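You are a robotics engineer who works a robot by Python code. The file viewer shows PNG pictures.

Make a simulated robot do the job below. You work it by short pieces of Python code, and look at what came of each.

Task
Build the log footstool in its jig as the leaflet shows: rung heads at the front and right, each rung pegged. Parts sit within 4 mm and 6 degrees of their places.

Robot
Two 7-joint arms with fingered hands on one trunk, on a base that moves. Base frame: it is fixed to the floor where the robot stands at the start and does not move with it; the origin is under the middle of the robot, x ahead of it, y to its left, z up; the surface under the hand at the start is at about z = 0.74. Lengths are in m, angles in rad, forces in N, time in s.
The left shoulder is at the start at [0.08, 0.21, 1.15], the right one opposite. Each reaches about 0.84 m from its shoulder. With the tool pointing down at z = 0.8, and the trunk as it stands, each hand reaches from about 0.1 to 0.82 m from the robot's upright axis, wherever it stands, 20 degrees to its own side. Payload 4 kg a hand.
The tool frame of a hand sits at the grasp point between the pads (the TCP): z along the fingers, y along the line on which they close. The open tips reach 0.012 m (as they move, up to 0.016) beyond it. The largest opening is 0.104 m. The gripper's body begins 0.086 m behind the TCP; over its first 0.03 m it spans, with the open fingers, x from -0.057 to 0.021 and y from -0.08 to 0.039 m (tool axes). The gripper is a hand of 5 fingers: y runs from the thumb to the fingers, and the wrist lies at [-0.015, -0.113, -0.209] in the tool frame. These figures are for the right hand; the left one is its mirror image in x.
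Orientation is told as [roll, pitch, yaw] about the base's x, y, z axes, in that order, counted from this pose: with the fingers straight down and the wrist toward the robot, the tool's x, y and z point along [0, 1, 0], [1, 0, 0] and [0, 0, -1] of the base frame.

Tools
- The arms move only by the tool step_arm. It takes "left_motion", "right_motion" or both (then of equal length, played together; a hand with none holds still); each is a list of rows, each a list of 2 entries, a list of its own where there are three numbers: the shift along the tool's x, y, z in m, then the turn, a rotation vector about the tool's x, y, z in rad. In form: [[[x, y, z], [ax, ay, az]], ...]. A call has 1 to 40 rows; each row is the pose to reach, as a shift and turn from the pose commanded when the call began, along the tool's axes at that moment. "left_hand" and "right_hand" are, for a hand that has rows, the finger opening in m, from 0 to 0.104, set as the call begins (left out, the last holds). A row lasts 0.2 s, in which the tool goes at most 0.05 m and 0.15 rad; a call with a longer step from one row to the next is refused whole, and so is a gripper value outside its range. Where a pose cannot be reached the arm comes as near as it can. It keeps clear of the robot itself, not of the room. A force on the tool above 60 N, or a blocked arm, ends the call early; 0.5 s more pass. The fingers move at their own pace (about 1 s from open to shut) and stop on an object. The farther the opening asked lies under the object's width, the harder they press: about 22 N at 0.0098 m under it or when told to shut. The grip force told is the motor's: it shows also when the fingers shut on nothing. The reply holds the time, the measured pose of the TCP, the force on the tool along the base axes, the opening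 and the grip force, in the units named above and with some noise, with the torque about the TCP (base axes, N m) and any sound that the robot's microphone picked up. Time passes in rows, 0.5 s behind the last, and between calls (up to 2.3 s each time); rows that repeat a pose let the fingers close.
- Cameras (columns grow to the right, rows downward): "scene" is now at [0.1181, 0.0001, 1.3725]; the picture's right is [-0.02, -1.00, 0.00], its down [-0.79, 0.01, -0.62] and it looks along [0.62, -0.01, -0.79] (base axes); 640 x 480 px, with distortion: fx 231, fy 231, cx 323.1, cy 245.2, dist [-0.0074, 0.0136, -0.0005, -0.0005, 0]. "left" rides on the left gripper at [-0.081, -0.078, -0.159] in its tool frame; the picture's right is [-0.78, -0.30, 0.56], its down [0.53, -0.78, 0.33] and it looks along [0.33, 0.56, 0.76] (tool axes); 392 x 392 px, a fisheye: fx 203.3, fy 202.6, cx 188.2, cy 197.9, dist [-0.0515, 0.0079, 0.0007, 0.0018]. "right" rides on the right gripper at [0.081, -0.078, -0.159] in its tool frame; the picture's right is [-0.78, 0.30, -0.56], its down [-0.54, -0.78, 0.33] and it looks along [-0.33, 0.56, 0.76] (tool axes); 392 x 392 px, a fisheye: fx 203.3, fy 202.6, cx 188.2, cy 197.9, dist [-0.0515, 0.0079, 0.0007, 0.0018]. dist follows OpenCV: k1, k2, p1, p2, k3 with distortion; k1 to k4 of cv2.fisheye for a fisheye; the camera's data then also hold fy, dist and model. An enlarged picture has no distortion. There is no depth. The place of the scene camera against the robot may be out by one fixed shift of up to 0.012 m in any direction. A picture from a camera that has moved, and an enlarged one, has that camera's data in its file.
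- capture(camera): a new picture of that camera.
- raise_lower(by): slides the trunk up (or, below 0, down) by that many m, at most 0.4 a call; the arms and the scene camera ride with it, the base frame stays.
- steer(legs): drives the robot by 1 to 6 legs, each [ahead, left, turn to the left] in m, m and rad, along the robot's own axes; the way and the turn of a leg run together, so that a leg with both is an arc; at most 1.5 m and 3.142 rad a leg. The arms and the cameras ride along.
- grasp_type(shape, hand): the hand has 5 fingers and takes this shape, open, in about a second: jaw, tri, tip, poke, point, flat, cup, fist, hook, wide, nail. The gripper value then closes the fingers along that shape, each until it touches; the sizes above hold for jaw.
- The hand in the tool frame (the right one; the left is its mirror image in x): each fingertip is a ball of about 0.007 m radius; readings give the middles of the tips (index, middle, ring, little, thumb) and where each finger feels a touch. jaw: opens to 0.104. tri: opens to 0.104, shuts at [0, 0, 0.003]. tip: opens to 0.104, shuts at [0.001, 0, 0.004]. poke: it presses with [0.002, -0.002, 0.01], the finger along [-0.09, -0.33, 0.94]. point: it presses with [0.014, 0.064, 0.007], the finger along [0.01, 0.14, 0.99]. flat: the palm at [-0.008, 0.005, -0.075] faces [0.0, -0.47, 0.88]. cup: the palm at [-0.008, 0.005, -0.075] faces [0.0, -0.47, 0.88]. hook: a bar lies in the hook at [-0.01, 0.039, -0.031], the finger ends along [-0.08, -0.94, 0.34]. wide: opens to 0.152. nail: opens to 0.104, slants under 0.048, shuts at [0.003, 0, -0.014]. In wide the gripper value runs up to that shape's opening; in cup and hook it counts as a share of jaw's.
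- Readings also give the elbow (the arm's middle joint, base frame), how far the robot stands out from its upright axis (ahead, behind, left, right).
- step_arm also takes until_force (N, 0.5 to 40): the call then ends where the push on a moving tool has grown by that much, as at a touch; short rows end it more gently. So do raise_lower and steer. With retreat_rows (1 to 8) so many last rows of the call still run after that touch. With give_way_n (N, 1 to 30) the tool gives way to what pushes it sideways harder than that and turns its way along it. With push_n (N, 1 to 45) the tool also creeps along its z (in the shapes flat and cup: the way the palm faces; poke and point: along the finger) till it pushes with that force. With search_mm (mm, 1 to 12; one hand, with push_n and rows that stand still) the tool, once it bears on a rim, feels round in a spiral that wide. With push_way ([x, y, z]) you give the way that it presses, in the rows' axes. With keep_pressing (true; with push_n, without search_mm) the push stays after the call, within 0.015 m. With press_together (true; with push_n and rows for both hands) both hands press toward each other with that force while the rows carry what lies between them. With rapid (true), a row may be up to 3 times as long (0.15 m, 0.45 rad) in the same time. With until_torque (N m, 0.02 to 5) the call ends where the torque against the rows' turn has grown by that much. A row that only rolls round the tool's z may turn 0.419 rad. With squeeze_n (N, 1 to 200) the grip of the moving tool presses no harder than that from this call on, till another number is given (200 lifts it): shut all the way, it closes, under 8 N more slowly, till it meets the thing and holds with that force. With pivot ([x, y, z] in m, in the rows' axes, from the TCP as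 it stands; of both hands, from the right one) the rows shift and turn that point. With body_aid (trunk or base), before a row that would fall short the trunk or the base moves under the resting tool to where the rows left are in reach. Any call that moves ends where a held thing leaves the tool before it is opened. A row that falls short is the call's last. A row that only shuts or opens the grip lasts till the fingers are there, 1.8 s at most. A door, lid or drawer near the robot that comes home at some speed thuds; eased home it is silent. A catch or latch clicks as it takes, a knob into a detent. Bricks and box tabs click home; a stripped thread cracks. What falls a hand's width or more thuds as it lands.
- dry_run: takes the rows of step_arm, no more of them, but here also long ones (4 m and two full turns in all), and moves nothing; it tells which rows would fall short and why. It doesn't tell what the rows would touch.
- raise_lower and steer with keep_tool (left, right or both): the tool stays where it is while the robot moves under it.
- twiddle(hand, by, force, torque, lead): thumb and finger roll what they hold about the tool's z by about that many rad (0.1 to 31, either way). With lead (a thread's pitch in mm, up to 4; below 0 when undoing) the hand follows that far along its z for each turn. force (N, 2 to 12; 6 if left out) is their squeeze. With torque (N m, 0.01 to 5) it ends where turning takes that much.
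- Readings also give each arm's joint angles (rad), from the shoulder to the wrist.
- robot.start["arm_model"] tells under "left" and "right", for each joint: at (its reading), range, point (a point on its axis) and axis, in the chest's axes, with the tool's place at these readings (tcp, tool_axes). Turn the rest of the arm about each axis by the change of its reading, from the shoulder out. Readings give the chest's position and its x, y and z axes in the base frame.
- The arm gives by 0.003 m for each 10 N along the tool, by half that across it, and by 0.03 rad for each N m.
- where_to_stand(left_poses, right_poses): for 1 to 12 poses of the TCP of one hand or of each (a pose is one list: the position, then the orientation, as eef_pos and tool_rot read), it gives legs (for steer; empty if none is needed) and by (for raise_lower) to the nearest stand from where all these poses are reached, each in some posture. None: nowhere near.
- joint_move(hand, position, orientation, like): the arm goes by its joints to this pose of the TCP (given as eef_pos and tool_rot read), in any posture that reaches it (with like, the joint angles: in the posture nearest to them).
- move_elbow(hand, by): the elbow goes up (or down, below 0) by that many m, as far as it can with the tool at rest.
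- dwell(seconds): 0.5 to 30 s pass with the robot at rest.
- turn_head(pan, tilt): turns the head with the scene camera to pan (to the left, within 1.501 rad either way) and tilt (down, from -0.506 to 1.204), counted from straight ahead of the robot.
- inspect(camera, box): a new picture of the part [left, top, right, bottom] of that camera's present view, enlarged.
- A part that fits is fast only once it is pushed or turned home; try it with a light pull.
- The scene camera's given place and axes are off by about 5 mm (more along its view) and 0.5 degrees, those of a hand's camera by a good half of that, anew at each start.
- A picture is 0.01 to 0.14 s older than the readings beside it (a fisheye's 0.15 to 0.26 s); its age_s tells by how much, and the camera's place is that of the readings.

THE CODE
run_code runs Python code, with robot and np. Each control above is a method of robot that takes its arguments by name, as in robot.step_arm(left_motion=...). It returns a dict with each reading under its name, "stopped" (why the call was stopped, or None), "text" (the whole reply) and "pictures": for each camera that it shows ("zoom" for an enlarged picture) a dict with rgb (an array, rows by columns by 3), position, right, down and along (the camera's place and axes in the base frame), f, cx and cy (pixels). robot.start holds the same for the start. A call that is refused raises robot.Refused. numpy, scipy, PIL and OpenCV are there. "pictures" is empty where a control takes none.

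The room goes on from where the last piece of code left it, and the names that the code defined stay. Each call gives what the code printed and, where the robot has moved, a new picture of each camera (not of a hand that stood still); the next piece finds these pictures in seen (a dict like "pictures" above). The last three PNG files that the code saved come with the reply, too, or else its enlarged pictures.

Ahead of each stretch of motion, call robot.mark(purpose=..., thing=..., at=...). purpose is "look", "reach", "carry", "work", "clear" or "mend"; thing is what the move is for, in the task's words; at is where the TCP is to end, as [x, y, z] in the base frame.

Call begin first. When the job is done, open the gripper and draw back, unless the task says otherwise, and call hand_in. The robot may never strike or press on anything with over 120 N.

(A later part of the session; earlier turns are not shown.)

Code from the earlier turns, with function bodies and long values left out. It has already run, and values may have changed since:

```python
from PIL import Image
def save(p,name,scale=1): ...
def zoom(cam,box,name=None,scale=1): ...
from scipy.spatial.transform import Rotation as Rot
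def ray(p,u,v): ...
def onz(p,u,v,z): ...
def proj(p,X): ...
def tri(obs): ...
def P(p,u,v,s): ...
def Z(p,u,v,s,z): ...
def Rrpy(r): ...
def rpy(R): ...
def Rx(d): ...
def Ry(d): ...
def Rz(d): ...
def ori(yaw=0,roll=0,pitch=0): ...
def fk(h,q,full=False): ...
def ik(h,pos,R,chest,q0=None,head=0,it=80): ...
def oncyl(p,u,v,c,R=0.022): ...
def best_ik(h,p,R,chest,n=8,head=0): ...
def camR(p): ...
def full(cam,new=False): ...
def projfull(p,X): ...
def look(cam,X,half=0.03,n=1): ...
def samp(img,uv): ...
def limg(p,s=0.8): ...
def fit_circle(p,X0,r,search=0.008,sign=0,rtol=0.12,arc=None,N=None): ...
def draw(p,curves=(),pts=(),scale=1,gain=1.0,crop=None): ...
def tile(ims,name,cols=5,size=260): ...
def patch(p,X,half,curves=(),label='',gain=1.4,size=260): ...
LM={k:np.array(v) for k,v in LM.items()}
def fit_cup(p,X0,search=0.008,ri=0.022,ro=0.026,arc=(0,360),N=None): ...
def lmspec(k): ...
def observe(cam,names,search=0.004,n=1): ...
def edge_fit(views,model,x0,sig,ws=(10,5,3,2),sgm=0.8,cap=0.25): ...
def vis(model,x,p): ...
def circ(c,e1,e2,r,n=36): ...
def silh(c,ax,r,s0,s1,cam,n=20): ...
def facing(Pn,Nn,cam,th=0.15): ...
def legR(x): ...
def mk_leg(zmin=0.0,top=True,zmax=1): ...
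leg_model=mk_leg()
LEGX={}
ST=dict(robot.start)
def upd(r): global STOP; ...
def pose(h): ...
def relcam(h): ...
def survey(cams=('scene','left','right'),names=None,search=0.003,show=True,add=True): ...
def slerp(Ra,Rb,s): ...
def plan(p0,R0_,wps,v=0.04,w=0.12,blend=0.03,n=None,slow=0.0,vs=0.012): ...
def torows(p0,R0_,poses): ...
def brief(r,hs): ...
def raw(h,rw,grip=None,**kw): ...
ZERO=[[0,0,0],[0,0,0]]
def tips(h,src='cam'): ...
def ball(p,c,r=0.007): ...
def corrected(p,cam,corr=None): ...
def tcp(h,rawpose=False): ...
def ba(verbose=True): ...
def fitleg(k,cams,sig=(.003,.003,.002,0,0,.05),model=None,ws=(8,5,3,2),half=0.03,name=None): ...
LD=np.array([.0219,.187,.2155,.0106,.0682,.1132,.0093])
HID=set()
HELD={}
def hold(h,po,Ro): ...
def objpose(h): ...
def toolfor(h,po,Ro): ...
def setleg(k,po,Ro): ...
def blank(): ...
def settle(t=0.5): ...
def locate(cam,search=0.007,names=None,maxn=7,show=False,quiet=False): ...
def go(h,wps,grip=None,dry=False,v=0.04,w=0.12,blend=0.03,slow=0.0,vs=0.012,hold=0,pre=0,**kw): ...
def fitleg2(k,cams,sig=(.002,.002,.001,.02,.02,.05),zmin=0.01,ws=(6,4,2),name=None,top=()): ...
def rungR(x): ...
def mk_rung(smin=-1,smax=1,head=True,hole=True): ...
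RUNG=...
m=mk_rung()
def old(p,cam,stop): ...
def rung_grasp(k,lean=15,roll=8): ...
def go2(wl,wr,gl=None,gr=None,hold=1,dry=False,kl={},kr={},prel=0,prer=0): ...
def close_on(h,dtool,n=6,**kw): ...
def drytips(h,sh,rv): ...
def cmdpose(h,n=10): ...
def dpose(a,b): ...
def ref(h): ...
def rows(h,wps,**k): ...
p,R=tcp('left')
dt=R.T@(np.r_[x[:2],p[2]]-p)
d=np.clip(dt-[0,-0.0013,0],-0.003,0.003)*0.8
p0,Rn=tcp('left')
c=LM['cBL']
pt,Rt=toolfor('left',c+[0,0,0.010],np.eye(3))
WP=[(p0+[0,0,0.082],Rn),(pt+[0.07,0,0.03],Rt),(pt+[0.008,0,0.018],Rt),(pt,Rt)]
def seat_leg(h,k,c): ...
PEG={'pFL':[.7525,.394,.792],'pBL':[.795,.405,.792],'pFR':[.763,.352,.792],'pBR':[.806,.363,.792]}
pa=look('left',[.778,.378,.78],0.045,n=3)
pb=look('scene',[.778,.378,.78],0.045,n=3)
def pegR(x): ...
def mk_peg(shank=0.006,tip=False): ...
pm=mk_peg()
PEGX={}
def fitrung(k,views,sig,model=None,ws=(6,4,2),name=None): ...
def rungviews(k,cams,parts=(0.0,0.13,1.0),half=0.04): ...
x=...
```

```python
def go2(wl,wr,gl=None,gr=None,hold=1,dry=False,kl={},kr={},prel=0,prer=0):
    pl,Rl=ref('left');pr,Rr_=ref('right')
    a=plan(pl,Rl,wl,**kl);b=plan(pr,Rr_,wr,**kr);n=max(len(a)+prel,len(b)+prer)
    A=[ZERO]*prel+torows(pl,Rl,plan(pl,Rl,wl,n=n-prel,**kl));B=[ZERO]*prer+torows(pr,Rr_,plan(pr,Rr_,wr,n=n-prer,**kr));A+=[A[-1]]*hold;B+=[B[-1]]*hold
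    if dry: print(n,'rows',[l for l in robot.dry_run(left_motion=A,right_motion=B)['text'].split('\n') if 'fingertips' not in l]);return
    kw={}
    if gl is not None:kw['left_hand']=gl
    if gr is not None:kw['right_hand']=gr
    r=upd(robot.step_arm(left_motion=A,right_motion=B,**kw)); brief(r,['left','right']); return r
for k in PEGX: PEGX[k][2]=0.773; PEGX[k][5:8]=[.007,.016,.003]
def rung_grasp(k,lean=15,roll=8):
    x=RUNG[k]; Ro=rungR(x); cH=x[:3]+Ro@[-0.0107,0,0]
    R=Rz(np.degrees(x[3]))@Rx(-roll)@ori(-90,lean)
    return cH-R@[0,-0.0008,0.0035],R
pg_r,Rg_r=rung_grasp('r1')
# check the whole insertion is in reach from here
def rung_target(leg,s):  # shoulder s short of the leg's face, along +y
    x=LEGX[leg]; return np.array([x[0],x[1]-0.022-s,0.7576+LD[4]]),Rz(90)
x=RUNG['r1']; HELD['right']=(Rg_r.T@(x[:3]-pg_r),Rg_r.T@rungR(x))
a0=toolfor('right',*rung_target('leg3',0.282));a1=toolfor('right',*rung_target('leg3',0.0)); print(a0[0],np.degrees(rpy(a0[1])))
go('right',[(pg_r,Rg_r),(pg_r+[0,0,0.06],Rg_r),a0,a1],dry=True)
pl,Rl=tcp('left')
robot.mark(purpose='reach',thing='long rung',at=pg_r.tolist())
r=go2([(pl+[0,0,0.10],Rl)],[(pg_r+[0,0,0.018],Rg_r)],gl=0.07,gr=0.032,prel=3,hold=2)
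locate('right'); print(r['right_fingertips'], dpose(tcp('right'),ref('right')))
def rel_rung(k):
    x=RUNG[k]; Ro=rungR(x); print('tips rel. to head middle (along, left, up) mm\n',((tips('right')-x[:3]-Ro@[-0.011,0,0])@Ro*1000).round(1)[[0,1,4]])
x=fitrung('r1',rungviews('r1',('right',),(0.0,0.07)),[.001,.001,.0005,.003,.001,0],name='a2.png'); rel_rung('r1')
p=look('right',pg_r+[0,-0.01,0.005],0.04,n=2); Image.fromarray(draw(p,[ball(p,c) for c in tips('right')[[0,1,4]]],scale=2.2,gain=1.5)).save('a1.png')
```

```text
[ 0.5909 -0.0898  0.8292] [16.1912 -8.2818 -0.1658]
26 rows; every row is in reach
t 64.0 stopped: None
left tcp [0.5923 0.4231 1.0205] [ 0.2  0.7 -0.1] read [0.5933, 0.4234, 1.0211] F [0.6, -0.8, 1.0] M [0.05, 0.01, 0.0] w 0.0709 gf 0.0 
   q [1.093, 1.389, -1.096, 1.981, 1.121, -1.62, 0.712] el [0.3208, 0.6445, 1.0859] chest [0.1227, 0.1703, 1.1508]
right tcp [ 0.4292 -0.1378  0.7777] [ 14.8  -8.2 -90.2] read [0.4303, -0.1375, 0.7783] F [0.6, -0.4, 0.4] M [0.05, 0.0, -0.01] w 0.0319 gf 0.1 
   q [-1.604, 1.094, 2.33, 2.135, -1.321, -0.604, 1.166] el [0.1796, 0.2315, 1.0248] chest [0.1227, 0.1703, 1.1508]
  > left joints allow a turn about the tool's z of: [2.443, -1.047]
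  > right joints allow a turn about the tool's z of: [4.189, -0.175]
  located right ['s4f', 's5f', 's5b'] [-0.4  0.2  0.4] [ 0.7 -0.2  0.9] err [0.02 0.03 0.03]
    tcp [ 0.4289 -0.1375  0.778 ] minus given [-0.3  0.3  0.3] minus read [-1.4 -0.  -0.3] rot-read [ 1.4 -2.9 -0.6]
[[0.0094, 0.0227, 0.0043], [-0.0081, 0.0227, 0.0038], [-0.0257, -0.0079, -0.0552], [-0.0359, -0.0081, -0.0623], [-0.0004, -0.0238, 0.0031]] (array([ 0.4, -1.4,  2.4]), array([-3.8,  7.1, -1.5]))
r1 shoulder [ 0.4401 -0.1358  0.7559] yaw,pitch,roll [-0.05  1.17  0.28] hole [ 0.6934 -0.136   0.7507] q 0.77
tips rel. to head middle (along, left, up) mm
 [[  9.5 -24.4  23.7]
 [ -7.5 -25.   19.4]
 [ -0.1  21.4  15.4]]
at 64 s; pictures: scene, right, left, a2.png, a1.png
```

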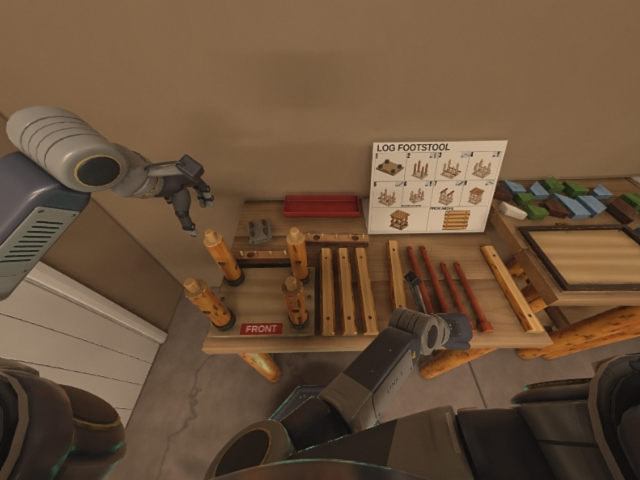

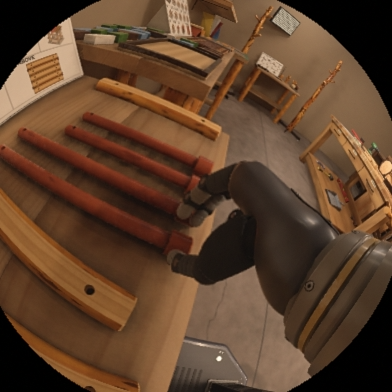

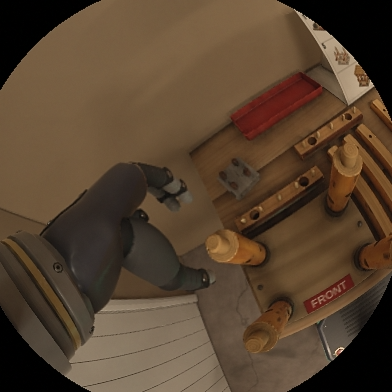

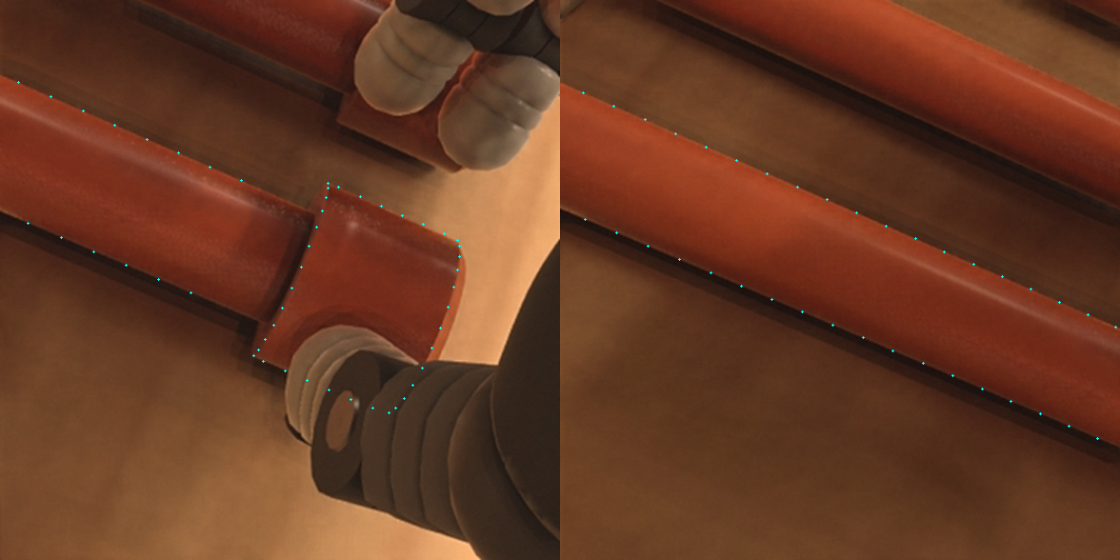

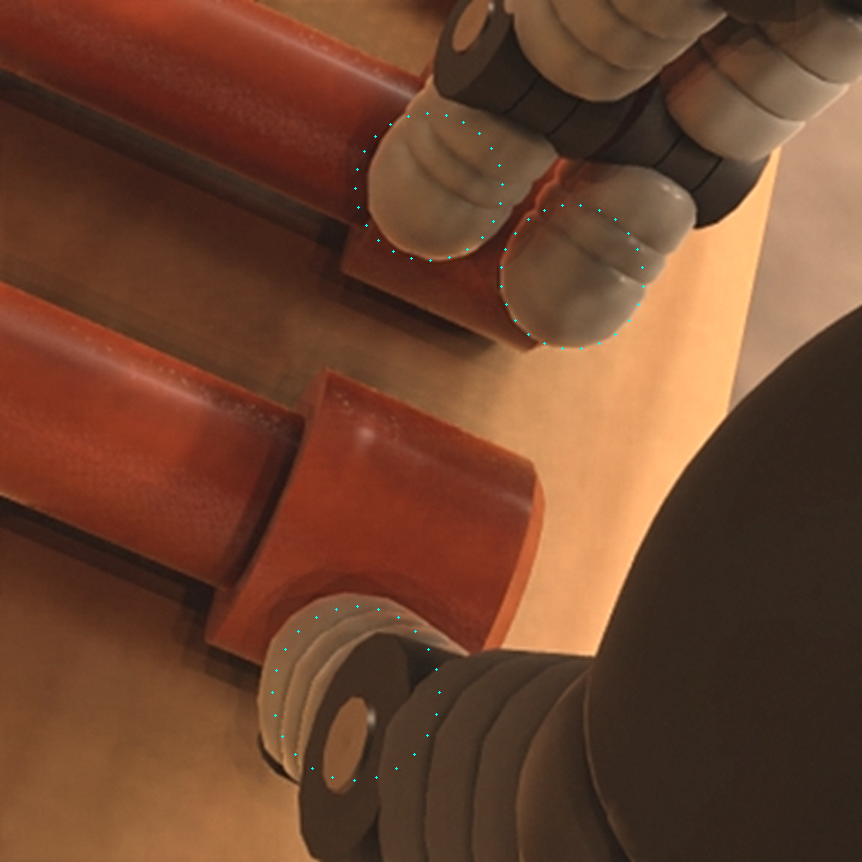

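```python
RUNG['r1'][2]=0.7553
pg_r,Rg_r=rung_grasp('r1')
p0,Rn=ref('right')
ps=[(pg_r+[0,0,dz],Rg_r) for dz in (0.013,0.009,0.005,0.002,0,0,0)]
r=raw('right',torows(p0,Rn,ps),until_force=6)
locate('right'); print(dpose(tcp('right'),ref('right')))
x=fitrung('r1',rungviews('r1',('right',),(0.0,0.07,0.16)),[.001,.001,.0003,.003,.001,0]); rel_rung('r1')
p=look('right',pg_r+[0,-0.01,0.005],0.04,n=2); Image.fromarray(draw(p,[ball(p,c) for c in tips('right')[[0,1,4]]]+[vis(m,x,p)],scale=2.2,gain=1.5)).save('a1.png')
```

```text
t 65.6 stopped: None
right tcp [ 0.4293 -0.1373  0.7616] [ 14.9  -8.6 -90.1] read [0.4302, -0.1357, 0.7605] F [0.7, 1.4, 3.9] M [-0.23, 0.07, 0.0] w 0.0332 gf 0.0 
   q [-1.607, 1.073, 2.372, 2.084, -1.34, -0.567, 1.227] el [0.1774, 0.228, 1.0191] chest [0.1234, 0.1703, 1.1509]
  > right_touch: [-, [-0.0096, 0.0402, 0.0], -, -, -]
  > right joints allow a turn about the tool's z of: [4.189, -0.175]
  located right ['s4f', 's5f', 's5b'] [-1.3  0.5 -0.2] [ 1.3  0.1 -1.2] err [0.01 0.02 0.02]
    tcp [ 0.4278 -0.1366  0.7613] minus given [-1.5  0.8 -0.3] minus read [-2.4 -0.9  0.8] rot-read [-0.1 -1.3 -1.4]
(array([0.4, 0.3, 1.4]), array([-7.4,  0.2, -1.8]))
r1 shoulder [ 0.4403 -0.1354  0.756 ] yaw,pitch,roll [0.15 1.18 0.28] hole [ 0.6936 -0.1347  0.7507] q 0.88
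tips rel. to head middle (along, left, up) mm
 [[  8.4 -23.8   7.1]
 [ -9.4 -24.7   3.4]
 [ -0.9  22.   -1.6]]
at 66 s; pictures: scene, right, a1.png
```

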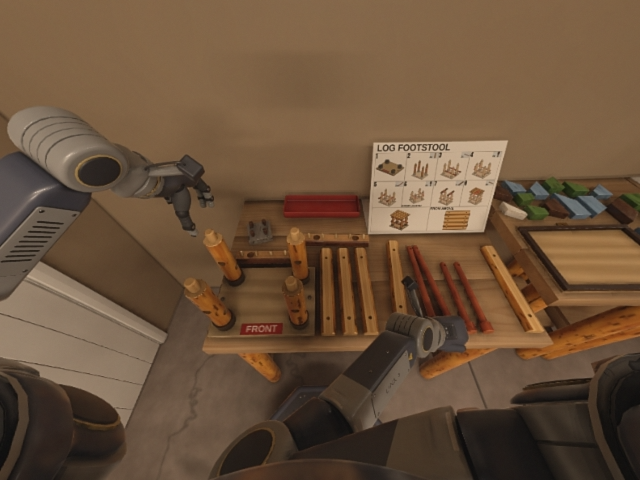

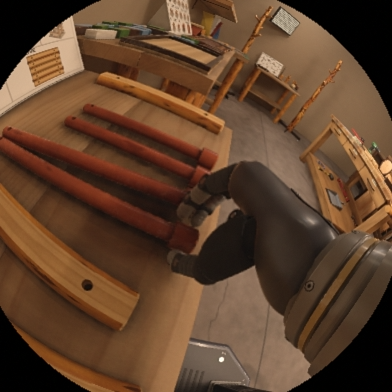

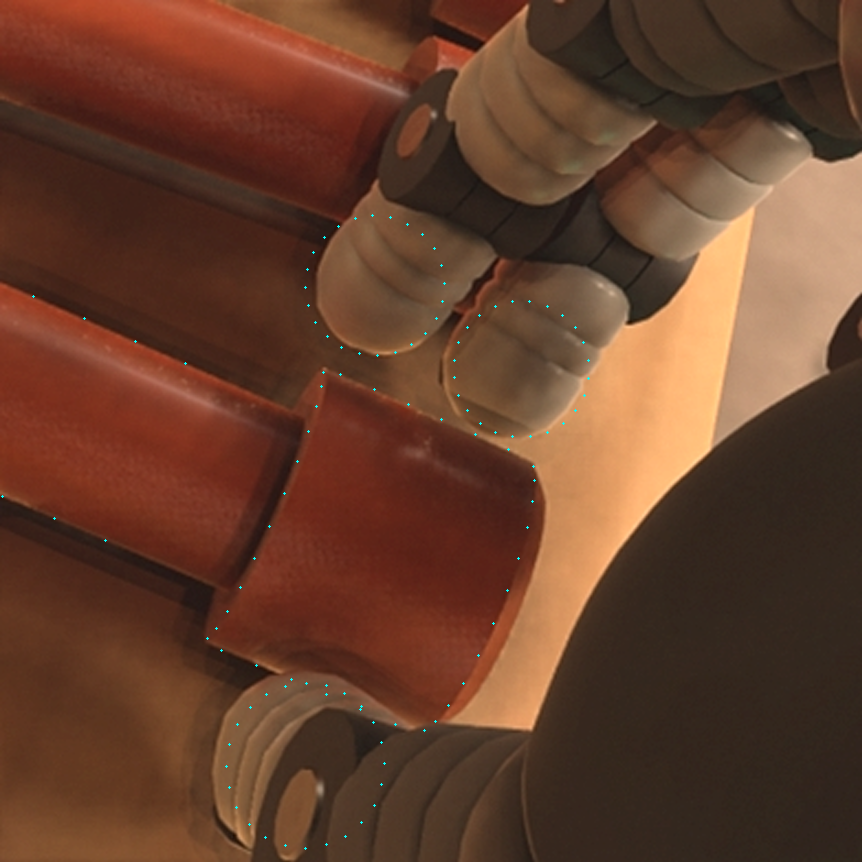

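```python
locate('scene',quiet=True)
p=look('scene',[.66,-.17,.755],0.06,n=2); Image.fromarray(draw(p,[vis(m,v,p) for v in RUNG.values()],scale=1.5,gain=1.4)).save('a2.png')
p=look('right',[.60,-.18,.755],0.09,n=2); Image.fromarray(draw(p,[vis(m,v,p) for v in RUNG.values()],scale=2,gain=1.4)).save('a1.png')
```

```text
at 66 s; pictures: a2.png, a1.png
```

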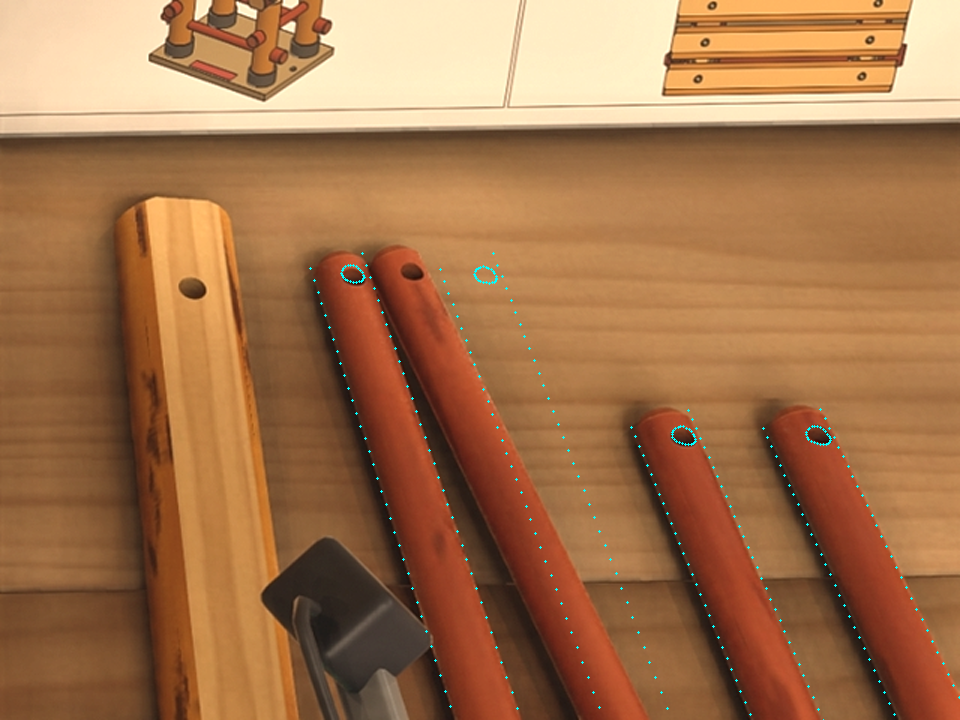

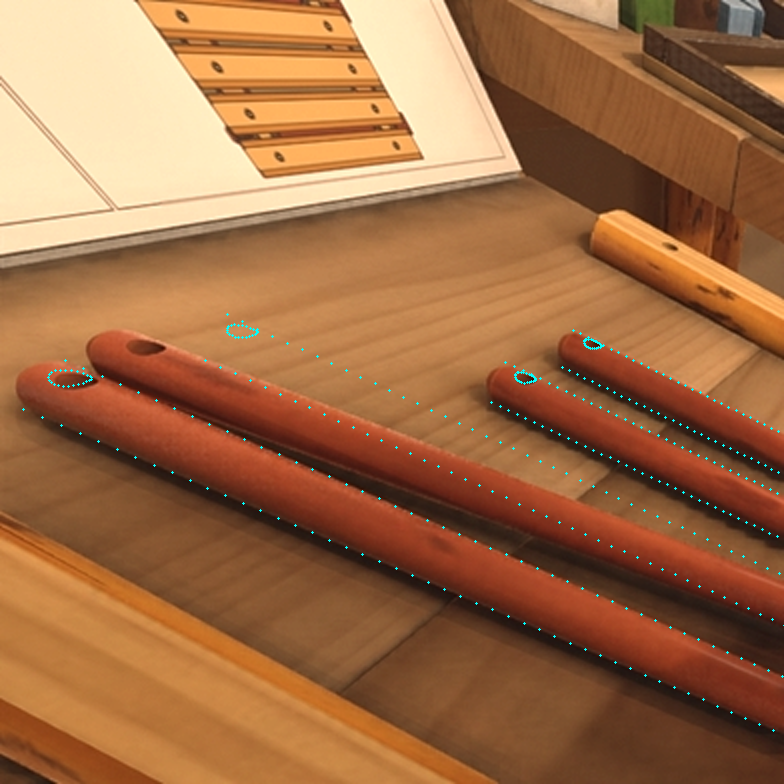

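```python
R=tcp('right')[1]
r=close_on('right',R.T@np.array([0.0005,0.0008,-0.0003]),n=5)
locate('right'); locate('scene',quiet=True)
x=fitrung('r1',rungviews('r1',('right',),(0.0,0.07,0.16,1.0))+rungviews('r1',('scene',),(1.0,)),[.001,.002,.001,.02,.01,.05],ws=(12,6,3,2),name='a1.png'); rel_rung('r1')
```

```text
t 67.3 stopped: None
right tcp [ 0.43   -0.1368  0.7595] [ 15.   -8.3 -90.2] read [0.4301, -0.1352, 0.7585] F [-0.9, 0.4, 3.8] M [-0.03, -0.05, 0.0] w 0.0217 gf 22.1 
   q [-1.606, 1.073, 2.37, 2.08, -1.34, -0.569, 1.229] el [0.1779, 0.2291, 1.0199] chest [0.1232, 0.17, 1.1508]
  > right_touch: [[0.0079, 0.0126, 0.005], [-0.0081, 0.0145, 0.0033], -, -, [0.0006, -0.0124, 0.0038]]
  > right joints allow a turn about the tool's z of: [4.189, -0.175]
  located right ['s4f', 's5f', 's5b'] [-0.9  1.   1.1] [ 1.9  1.  -0.9] err [0.03 0.07 0.06]
    tcp [ 0.4289 -0.1355  0.7604] minus given [-1.1  1.3  1. ] minus read [-1.2 -0.3  1.9] rot-read [ 3.4 -3.  -1. ]
r1 shoulder [ 0.4405 -0.1355  0.7557] yaw,pitch,roll [ 0.86  1.28 -0.11] hole [ 0.6938 -0.1318  0.75  ] q 0.92
tips rel. to head middle (along, left, up) mm
 [[  7.8 -17.5   5.1]
 [ -7.6 -18.2   1. ]
 [  0.8  17.2  -1. ]]
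at 68 s; pictures: scene, right, a1.png
```

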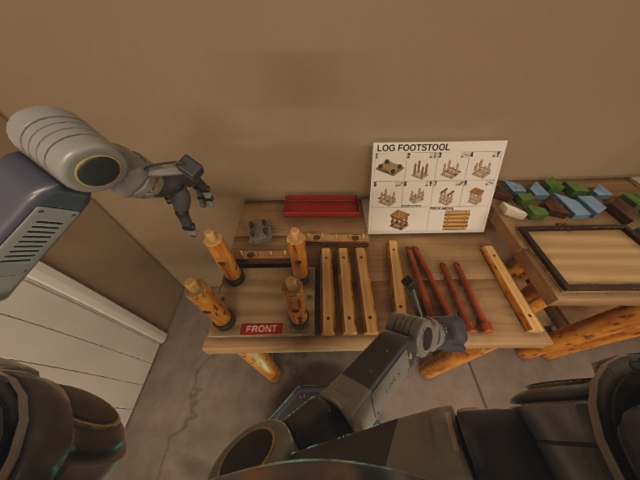

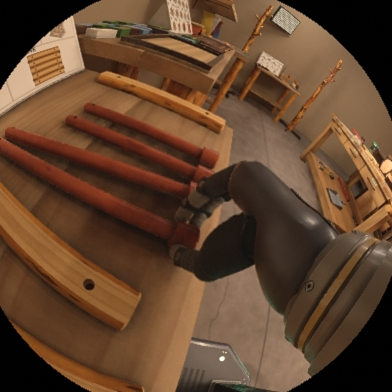

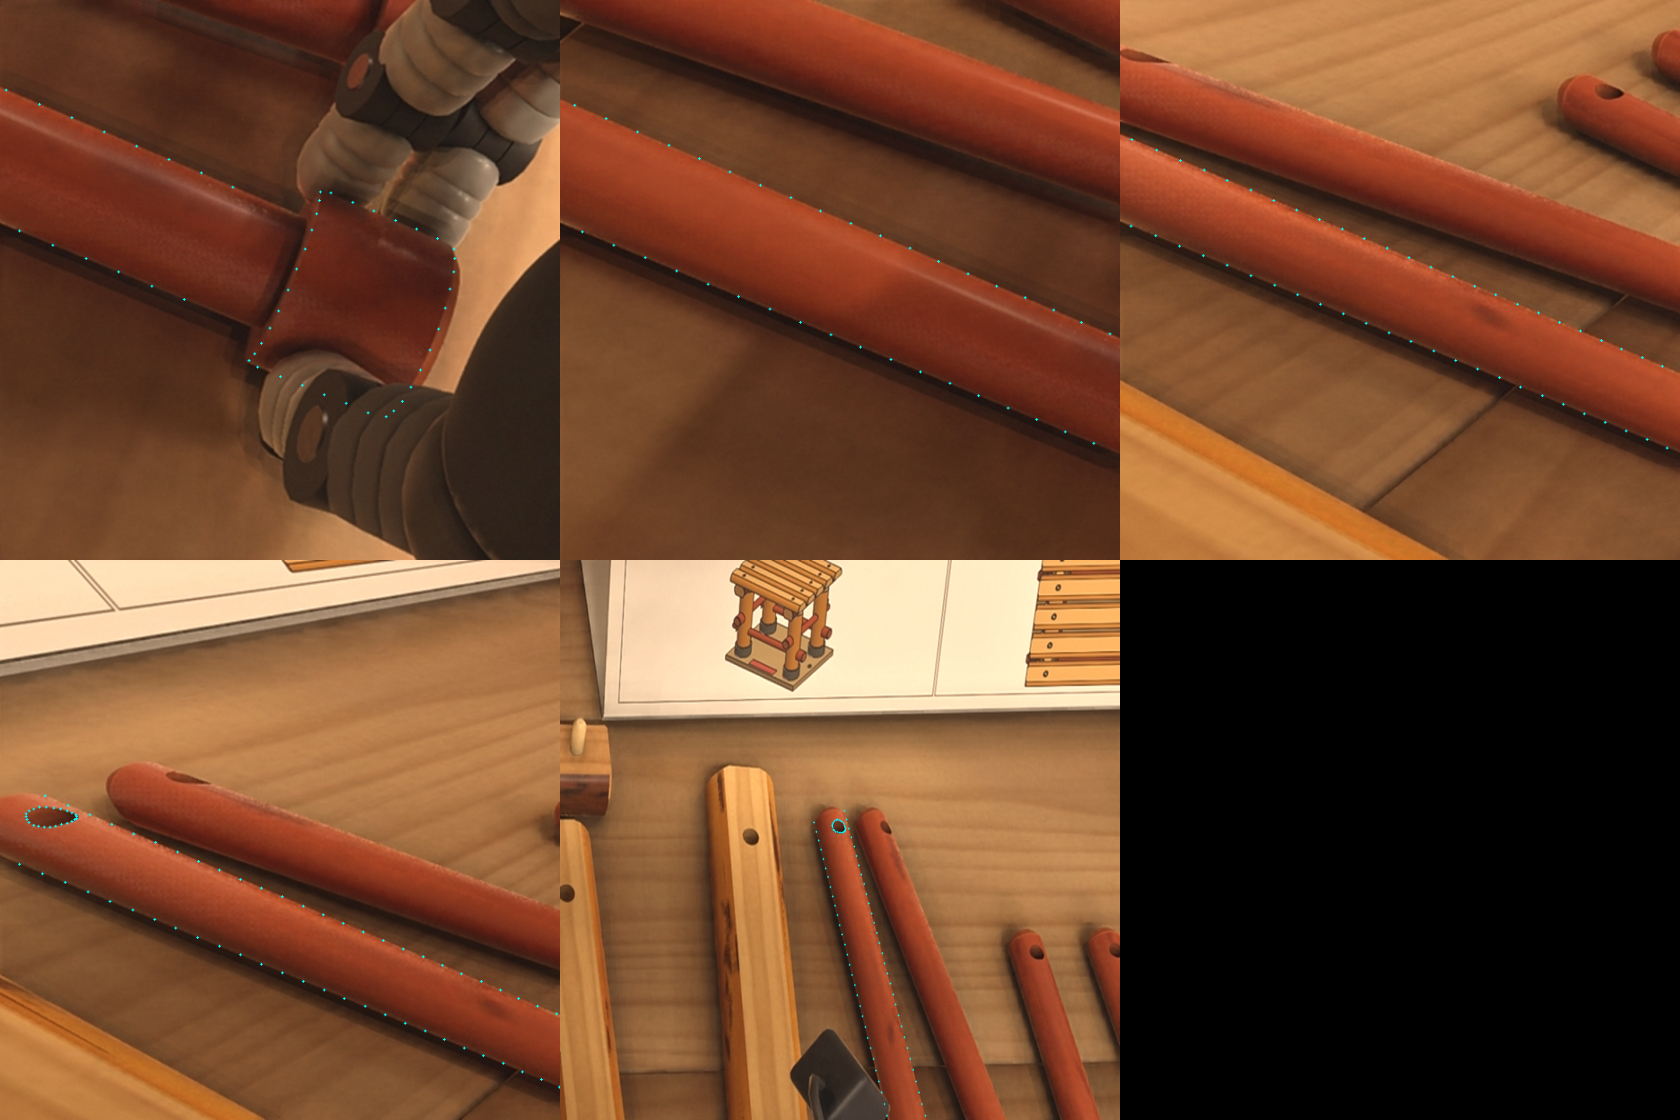

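```python
x=RUNG['r1']; hold('right',x[:3],rungR(x))
def setrung(k,po,Ro):
    RUNG[k][:3]=po; RUNG[k][3:6]=Rot.from_matrix(Ro).as_euler('ZYX')
a0=toolfor('right',*rung_target('leg3',0.282))
p0,Rn=tcp('right')
WP=[(p0+[0,0,0.06],Rn),(a0[0]+[-0.012,-0.02,0.004],Rz(-5)@a0[1]),a0]
go('right',WP,dry=True,w=0.11)
robot.mark(purpose='carry',thing='long rung',at=a0[0].tolist())
r=go('right',WP,w=0.11,blend=0.025,hold=2)
locate('right');locate('scene',quiet=True);locate('left')
setrung('r1',*objpose('right')); print(RUNG['r1'][:3],np.degrees(RUNG['r1'][3:6]))
ims=[]
for cam in ('right','scene','left'):
    p=look(cam,[RUNG['r1'][:3]+[0,0.15,0],RUNG['r1'][:3]+[0,0.29,0]] if cam!='right' else [RUNG['r1'][:3]+[0,0.05,0],RUNG['r1'][:3]+[0,0.2,0]],0.03)
    if p is not None: ims.append(draw(p,[vis(m,RUNG['r1'],p),vis(leg_model,LEGX['leg3'],p)],scale=1.5,gain=1.3))
tile(ims,'a1.png',3,600)
```

```text
18 rows; every row is in reach
t 72.2 stopped: None
right tcp [ 0.5907 -0.0892  0.8287] [15.9 -7.8 -1.5] read [0.5927, -0.0877, 0.8274] F [0.5, -0.1, 0.0] M [-0.05, 0.03, -0.01] w 0.0212 gf 22.2 
   q [-1.592, -0.356, 1.822, 1.932, 0.66, -1.215, 0.028] el [0.1819, -0.1415, 0.8681] chest [0.1234, 0.1684, 1.1502]
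  > right_touch: [[0.0076, 0.013, 0.0051], [-0.0082, 0.0142, 0.0031], -, -, [-0.0003, -0.0139, 0.0028]]
  > right joints allow a turn about the tool's z of: [0.698, -1.222]
  located right ['s4f', 's3f', 's3b', 's4b', 's2b', 'b2R', 's1b'] [ 0.4 -0.3  0. ] [0.2 0.5 0.3] err [0.07 0.07 0.13 0.06 0.05 0.04 0.01]
    tcp [ 0.591  -0.0894  0.8287] minus given [ 0.3 -0.2 -0. ] minus read [-1.7 -1.7  1.3] rot-read [0.7 2.2 0.4]
  located left ['b1L', 'b1R', 'b2L', 's3b', 'b2R'] [ 0.8 -0.4  1.1] [-0.   1.5  0.8] err [0.05 0.04 0.06 0.34 0.3 ]
    tcp [0.5918 0.4219 1.0223] minus given [ 0.5 -0.3  1. ] minus read [-1.4 -1.1  1.1] rot-read [-0.9 -1.3  2.9]
[ 0.5912 -0.0776  0.8242] [89.7387  0.2677  0.3139]
at 72 s; pictures: scene, right, a1.png
```

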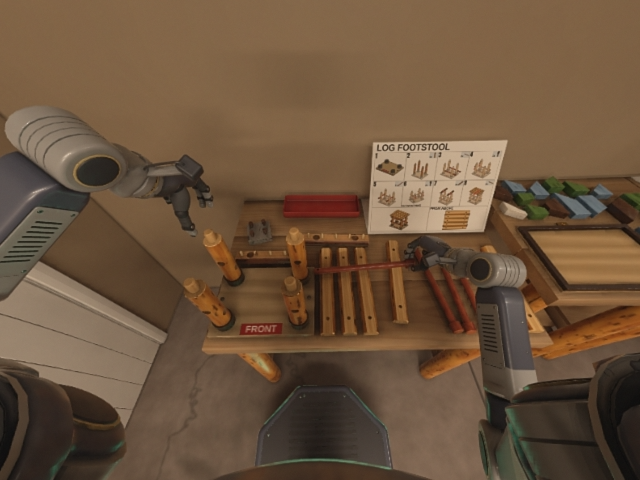

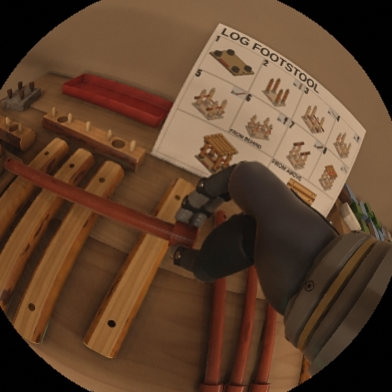

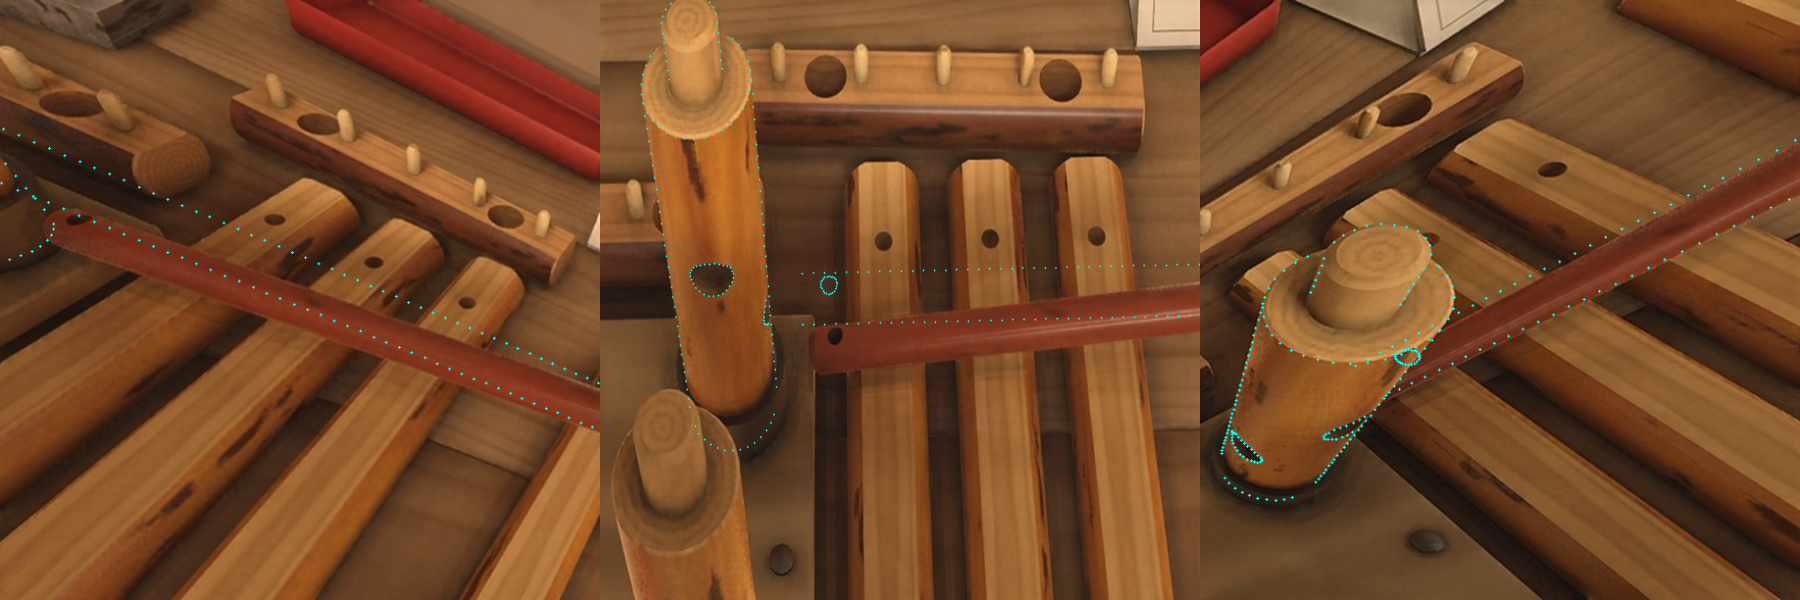

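```python
def coarse_rung(k,views,pitches,yaws,about=-0.011):
    x0=RUNG[k].copy(); c=x0[:3]+rungR(x0)[:,0]*about; best=None; imgs=[limg(p,1.5) for p in views]; mm=mk_rung(head=False,hole=False)
    for dp in pitches:
        for dy in yaws:
            x=x0.copy(); x[4]+=np.radians(dp); x[3]+=np.radians(dy); x[:3]=c-rungR(x)[:,0]*about; s=0
            for p,img in zip(views,imgs):
                Pn=x[:3]+np.outer(np.linspace(0.02,x[10]-0.01,60),rungR(x)[:,0]); ax=rungR(x)[:,0]; n=np.cross(ax,Pn-p['position']); n/=np.linalg.norm(n,axis=1)[:,None]
                for o in (-.007,-.0035,0,.0035,.007):
                    uv=proj(p,Pn+o*n); ok=(uv[:,0]>0)&(uv[:,1]>0)&(uv[:,0]<img.shape[1])&(uv[:,1]<img.shape[0]); v=samp(img,uv[ok]); s+=((v[:,0]-v[:,1])-0.8*(v[:,1]-v[:,2])>0.33).sum()
            if best is None or s>best[0]: best=(s,x,dp,dy)
    RUNG[k]=best[1]; print('coarse',best[0],best[2:])
vs=[look('right',[RUNG['r1'][:3]+[0,0.02,0],RUNG['r1'][:3]+[0,0.2,-0.03]],0.03),look('scene',[RUNG['r1'][:3]+[0,0.1,0],RUNG['r1'][:3]+[0,0.29,-0.03]],0.03),look('left',[RUNG['r1'][:3]+[0,0.1,0],RUNG['r1'][:3]+[0,0.25,-0.03]],0.03)]
coarse_rung('r1',vs,np.arange(-2,14,0.5),np.arange(-4,4.1,0.5))
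x=fitrung('r1',vs+rungviews('r1',('right',),(0.0,1.0))+rungviews('r1',('scene',),(1.0,)),[.001,.001,.001,.02,.02,.1],ws=(8,5,3,2),name='a1.png'); rel_rung('r1')
print(ST['right_fingertips'])
```

```text
coarse 662 (np.float64(11.0), np.float64(-2.5))
r1 shoulder [ 0.593  -0.0778  0.8207] yaw,pitch,roll [88.8   9.19  1.76] hole [0.5982 0.1723 0.7802] q 0.81
tips rel. to head middle (along, left, up) mm
 [[  6.9 -15.6   8.5]
 [ -7.7 -16.7   2. ]
 [  0.1  18.    1.7]]
[[0.0081, 0.0174, 0.0042], [-0.0079, 0.0179, 0.004], [-0.0246, -0.0042, -0.0647], [-0.0376, -0.0053, -0.0704], [0.0006, -0.0166, 0.0021]]
at 72 s; pictures: a1.png
```

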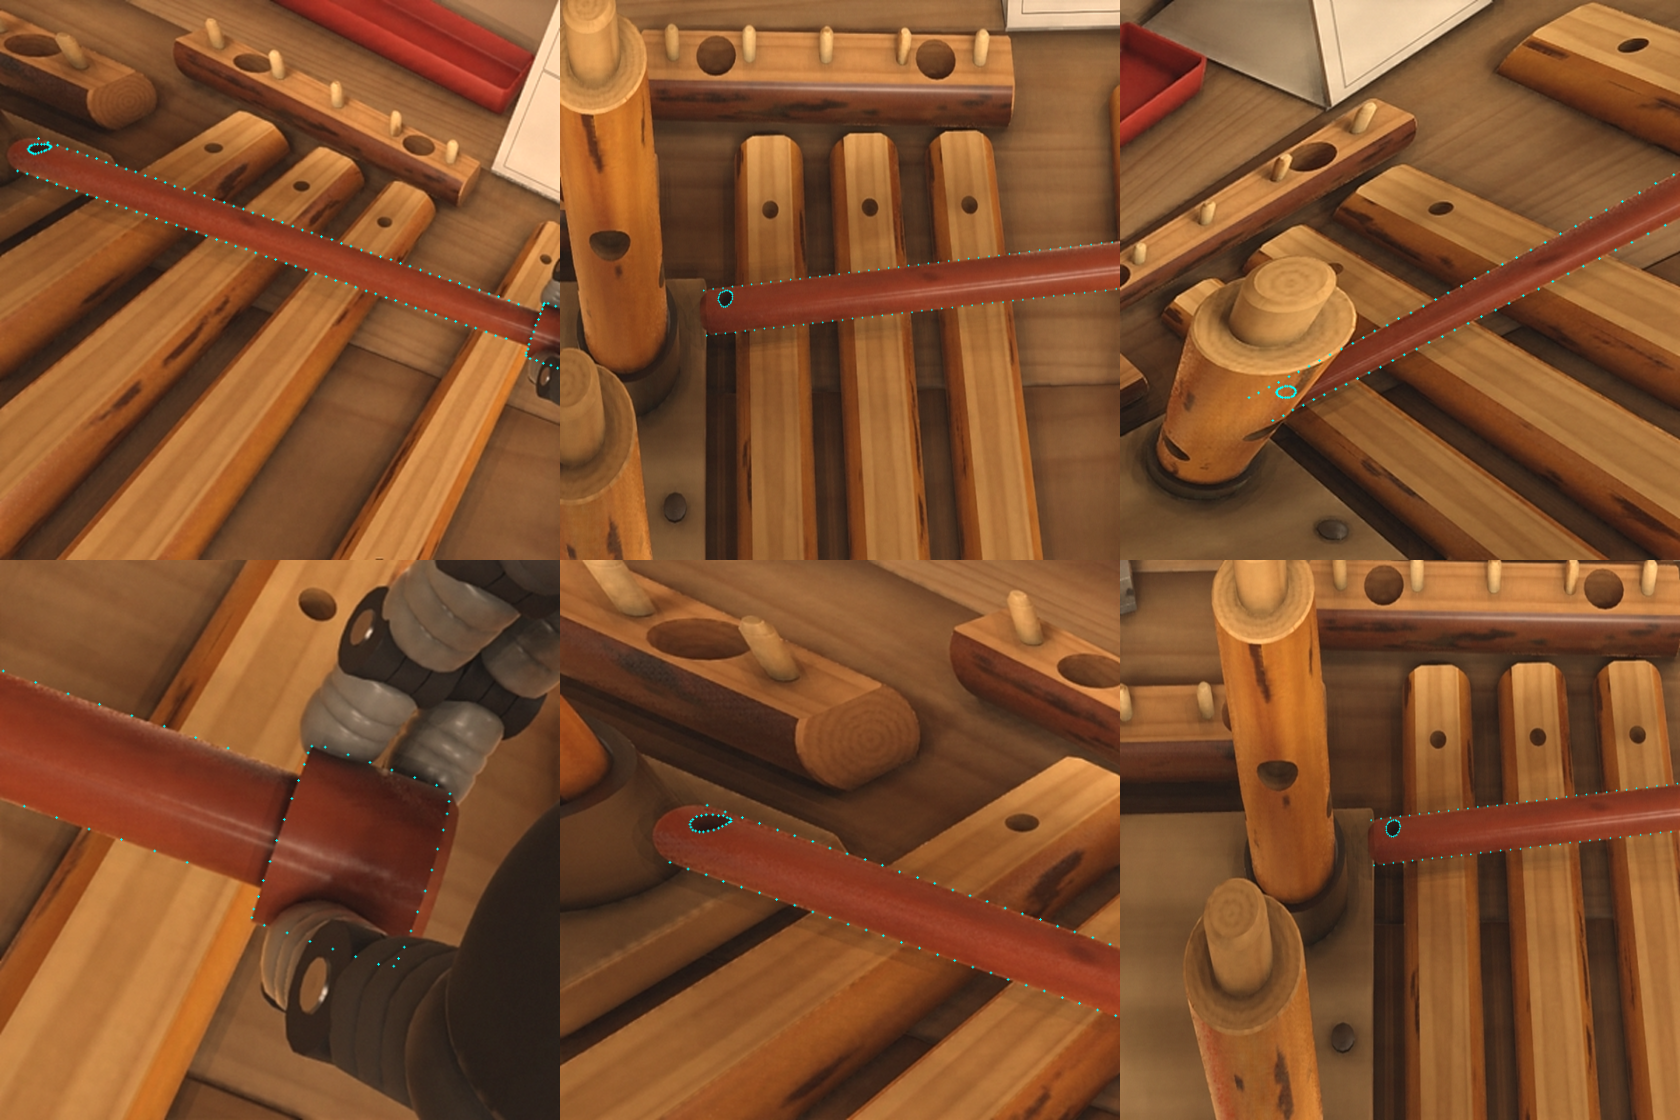

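```python
x=RUNG['r1']; hold('right',x[:3],rungR(x)); H0=HELD['right']
settle(0.5)
locate('right',quiet=True);locate('scene',quiet=True)
def allviews(k,cams=('right','scene')):
    x=RUNG[k]; ex=rungR(x)[:,0]; vs=[]
    for cam in cams:
        vs.append(look(cam,[x[:3]+ex*(0.02 if cam=='right' else 0.1),x[:3]+ex*x[10]*(0.8 if cam=='right' else 1)],0.025)); vs.append(look(cam,x[:3]+ex*x[10],0.025))
        if cam=='right': vs.append(look(cam,x[:3],0.035))
    return [v for v in vs if v is not None]
vs=allviews('r1')
x=fitrung('r1',vs,[.001,.001,.001,.02,.02,.1],ws=(20,12,6,3,2),name='a1.png'); rel_rung('r1')
hold('right',x[:3],rungR(x)); print('change in hand',dpose(HELD['right'],H0))
```

```text
t 72.7 L [0.5932, 0.423, 1.0213] [-0.1, -1.1, 0.1] R [0.5926, -0.0878, 0.8273] [-0.5, 0.6, 0.1]
r1 shoulder [ 0.5932 -0.0777  0.8198] yaw,pitch,roll [88.79  9.11  1.48] hole [0.5984 0.1725 0.7797] q 0.83
tips rel. to head middle (along, left, up) mm
 [[  7.  -15.5   8.7]
 [ -7.6 -16.7   2.2]
 [  0.2  18.1   2.1]]
change in hand (array([-0.2,  0. ,  0.2]), array([-4. ,  1. , -2.1]))
at 73 s; pictures: scene, a1.png
```

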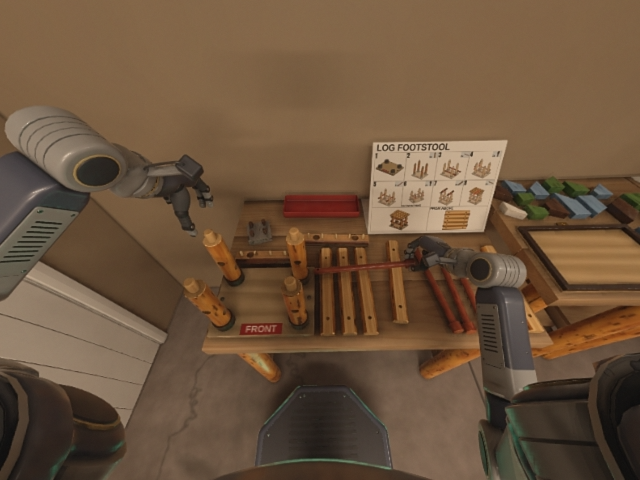

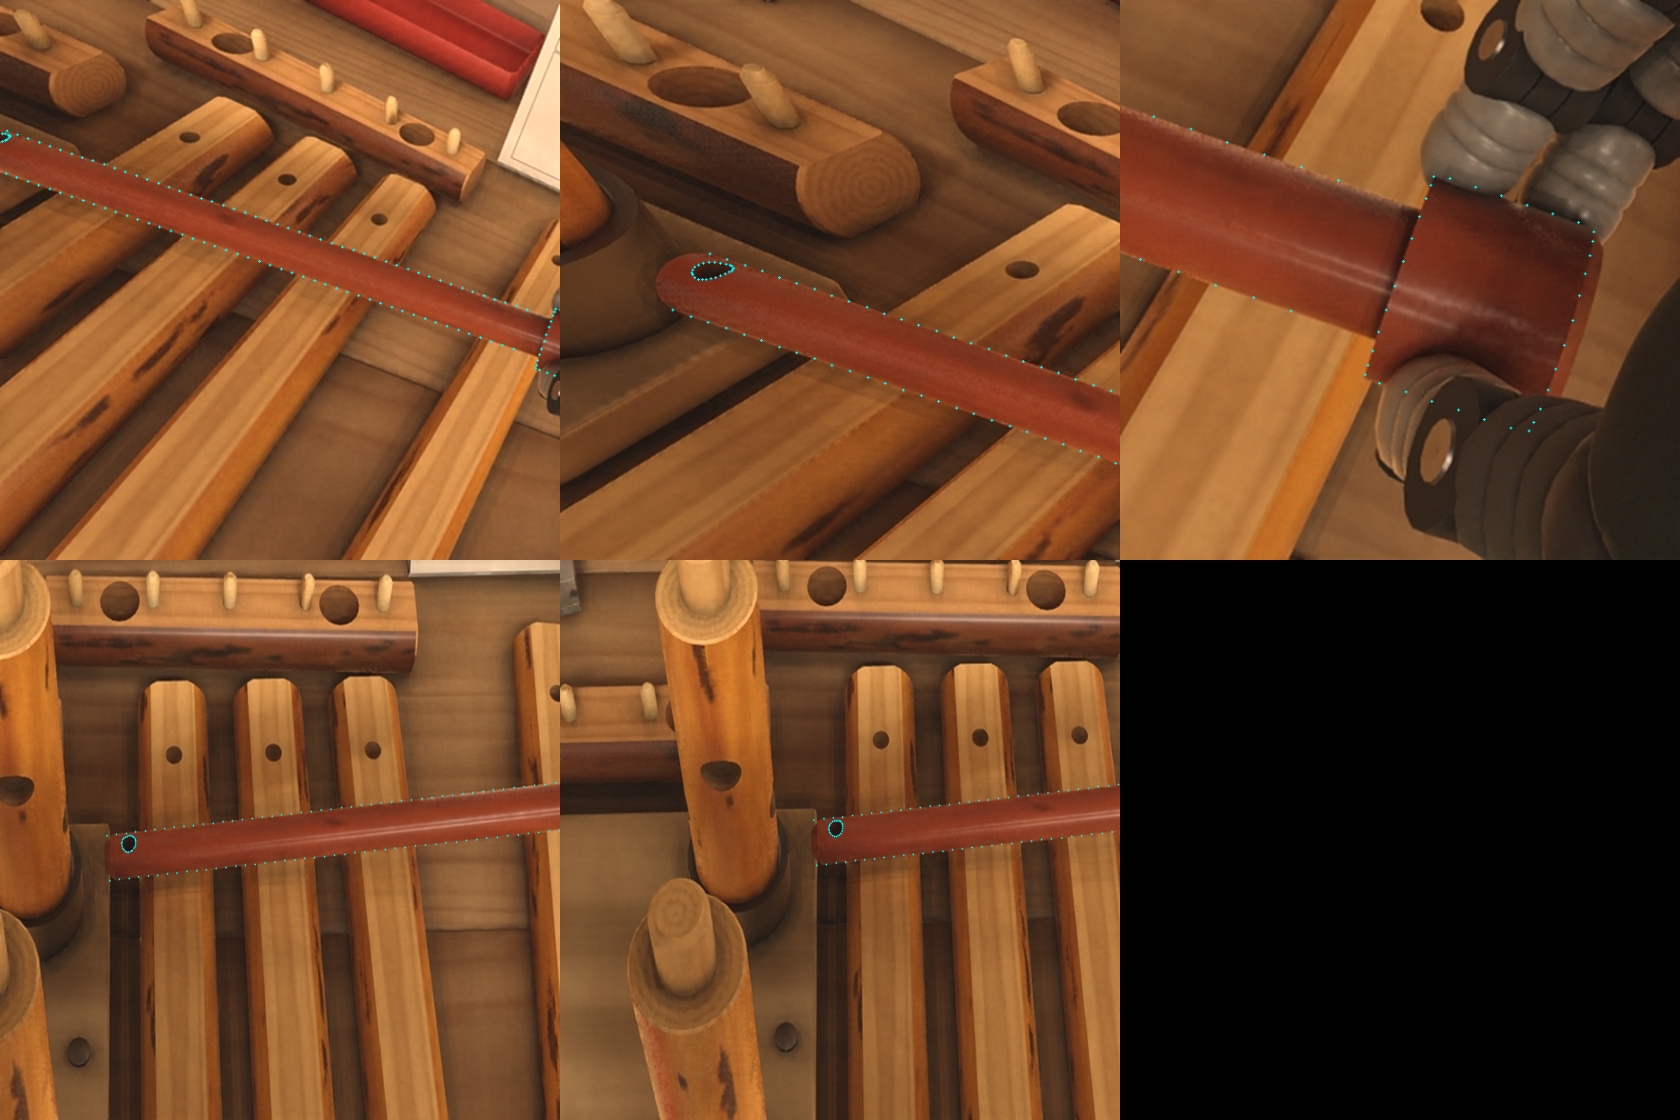

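```python
for k in RUNG: RUNG[k][6]=RUNG[k][10]+0.0098
locate('left',quiet=True)
for k in ('leg3','leg1'):
    x=fitleg2(k,('left','scene'),sig=(.0005,.0005,.0005,.005,.005,.03),zmin=0.035,top=('scene',))
def lowhole(leg): x=LEGX[leg]; return x[:3]+legR(x)[:,2]*LD[4]
print(lowhole('leg3'),lowhole('leg1'))
def rung_line(k,A,B,s,d=None):
    """rung on the line from hole A to hole B, its tip s past the first leg's face"""
    ex=(B-A)/np.linalg.norm(B-A); ez=np.array([0,0,1.])-ex[2]*ex; ez/=np.linalg.norm(ez)
    return A+ex*(-0.022+s-RUNG[k][6]),np.c_[ex,np.cross(ez,ex),ez]
HA,HB=lowhole('leg3'),lowhole('leg1')
a0=toolfor('right',*rung_line('r1',HA,HB,-0.006))
robot.mark(purpose='carry',thing='long rung',at=a0[0].tolist())
r=go('right',[a0],v=0.015,w=0.04,hold=2)
def meas_rung(k,name='a1.png',cams=('right','scene'),model=None):
    for cam in cams: locate(cam,quiet=True)
    setrung(k,*objpose('right')); vs=allviews(k,cams)
    x=fitrung(k,vs,[.001,.001,.001,.02,.02,.1],model=model,ws=(14,8,4,2),name=name); hold('right',x[:3],rungR(x))
    tip=x[:3]+rungR(x)[:,0]*x[6]; ex=(HB-HA)/np.linalg.norm(HB-HA); off=lambda X:((X-HA-((X-HA)@ex)*ex)*1000).round(1)
    print('tip past face mm',round(((tip-HA)@ex+0.022)*1000,1),'tip off',off(tip),'shoulder off',off(x[:3]),'tracking',dpose(tcp('right'),ref('right')))
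    return x
x=meas_rung('r1'); rel_rung('r1')
```

```text
leg3 [0.5906 0.2258 0.7581] tilt [0.04 0.01] yaw 1.0 q 0.88
leg1 [0.5902 0.4245 0.7582] tilt [0.04 0.03] yaw 0.0 q 0.93
[0.5906 0.2257 0.8263] [0.5902 0.4245 0.8264]
t 74.1 stopped: None
right tcp [ 0.5894 -0.0791  0.8336] [25.  -9.3 -1.2] read [0.5911, -0.0761, 0.8321] F [-0.5, 0.9, 0.7] M [-0.03, -0.01, 0.02] w 0.0212 gf 22.0 
   q [-1.531, -0.325, 1.84, 1.89, 0.848, -1.201, -0.051] el [0.177, -0.1328, 0.8613] chest [0.1234, 0.1684, 1.1502]
  > right_touch: [[0.0076, 0.0127, 0.005], [-0.0085, 0.0146, 0.003], -, -, [-0.0003, -0.0133, 0.0027]]
  > right joints allow a turn about the tool's z of: [0.698, -1.222]
r1 shoulder [ 0.5911 -0.0652  0.8266] yaw,pitch,roll [90.25  0.36 -0.11] hole [0.59   0.1882 0.825 ] q 0.91
tip past face mm -5.7 tip off [-0.7 -0.  -1.4] shoulder off [-0.1 -0.   0.4] tracking (array([0.3, 0.6, 0.5]), array([-0.9, -0.7,  5.4]))
tips rel. to head middle (along, left, up) mm
 [[  6.9 -15.4   8.7]
 [ -7.6 -16.6   2.2]
 [  0.2  18.1   2. ]]
at 74 s; pictures: scene, right, a1.png
```

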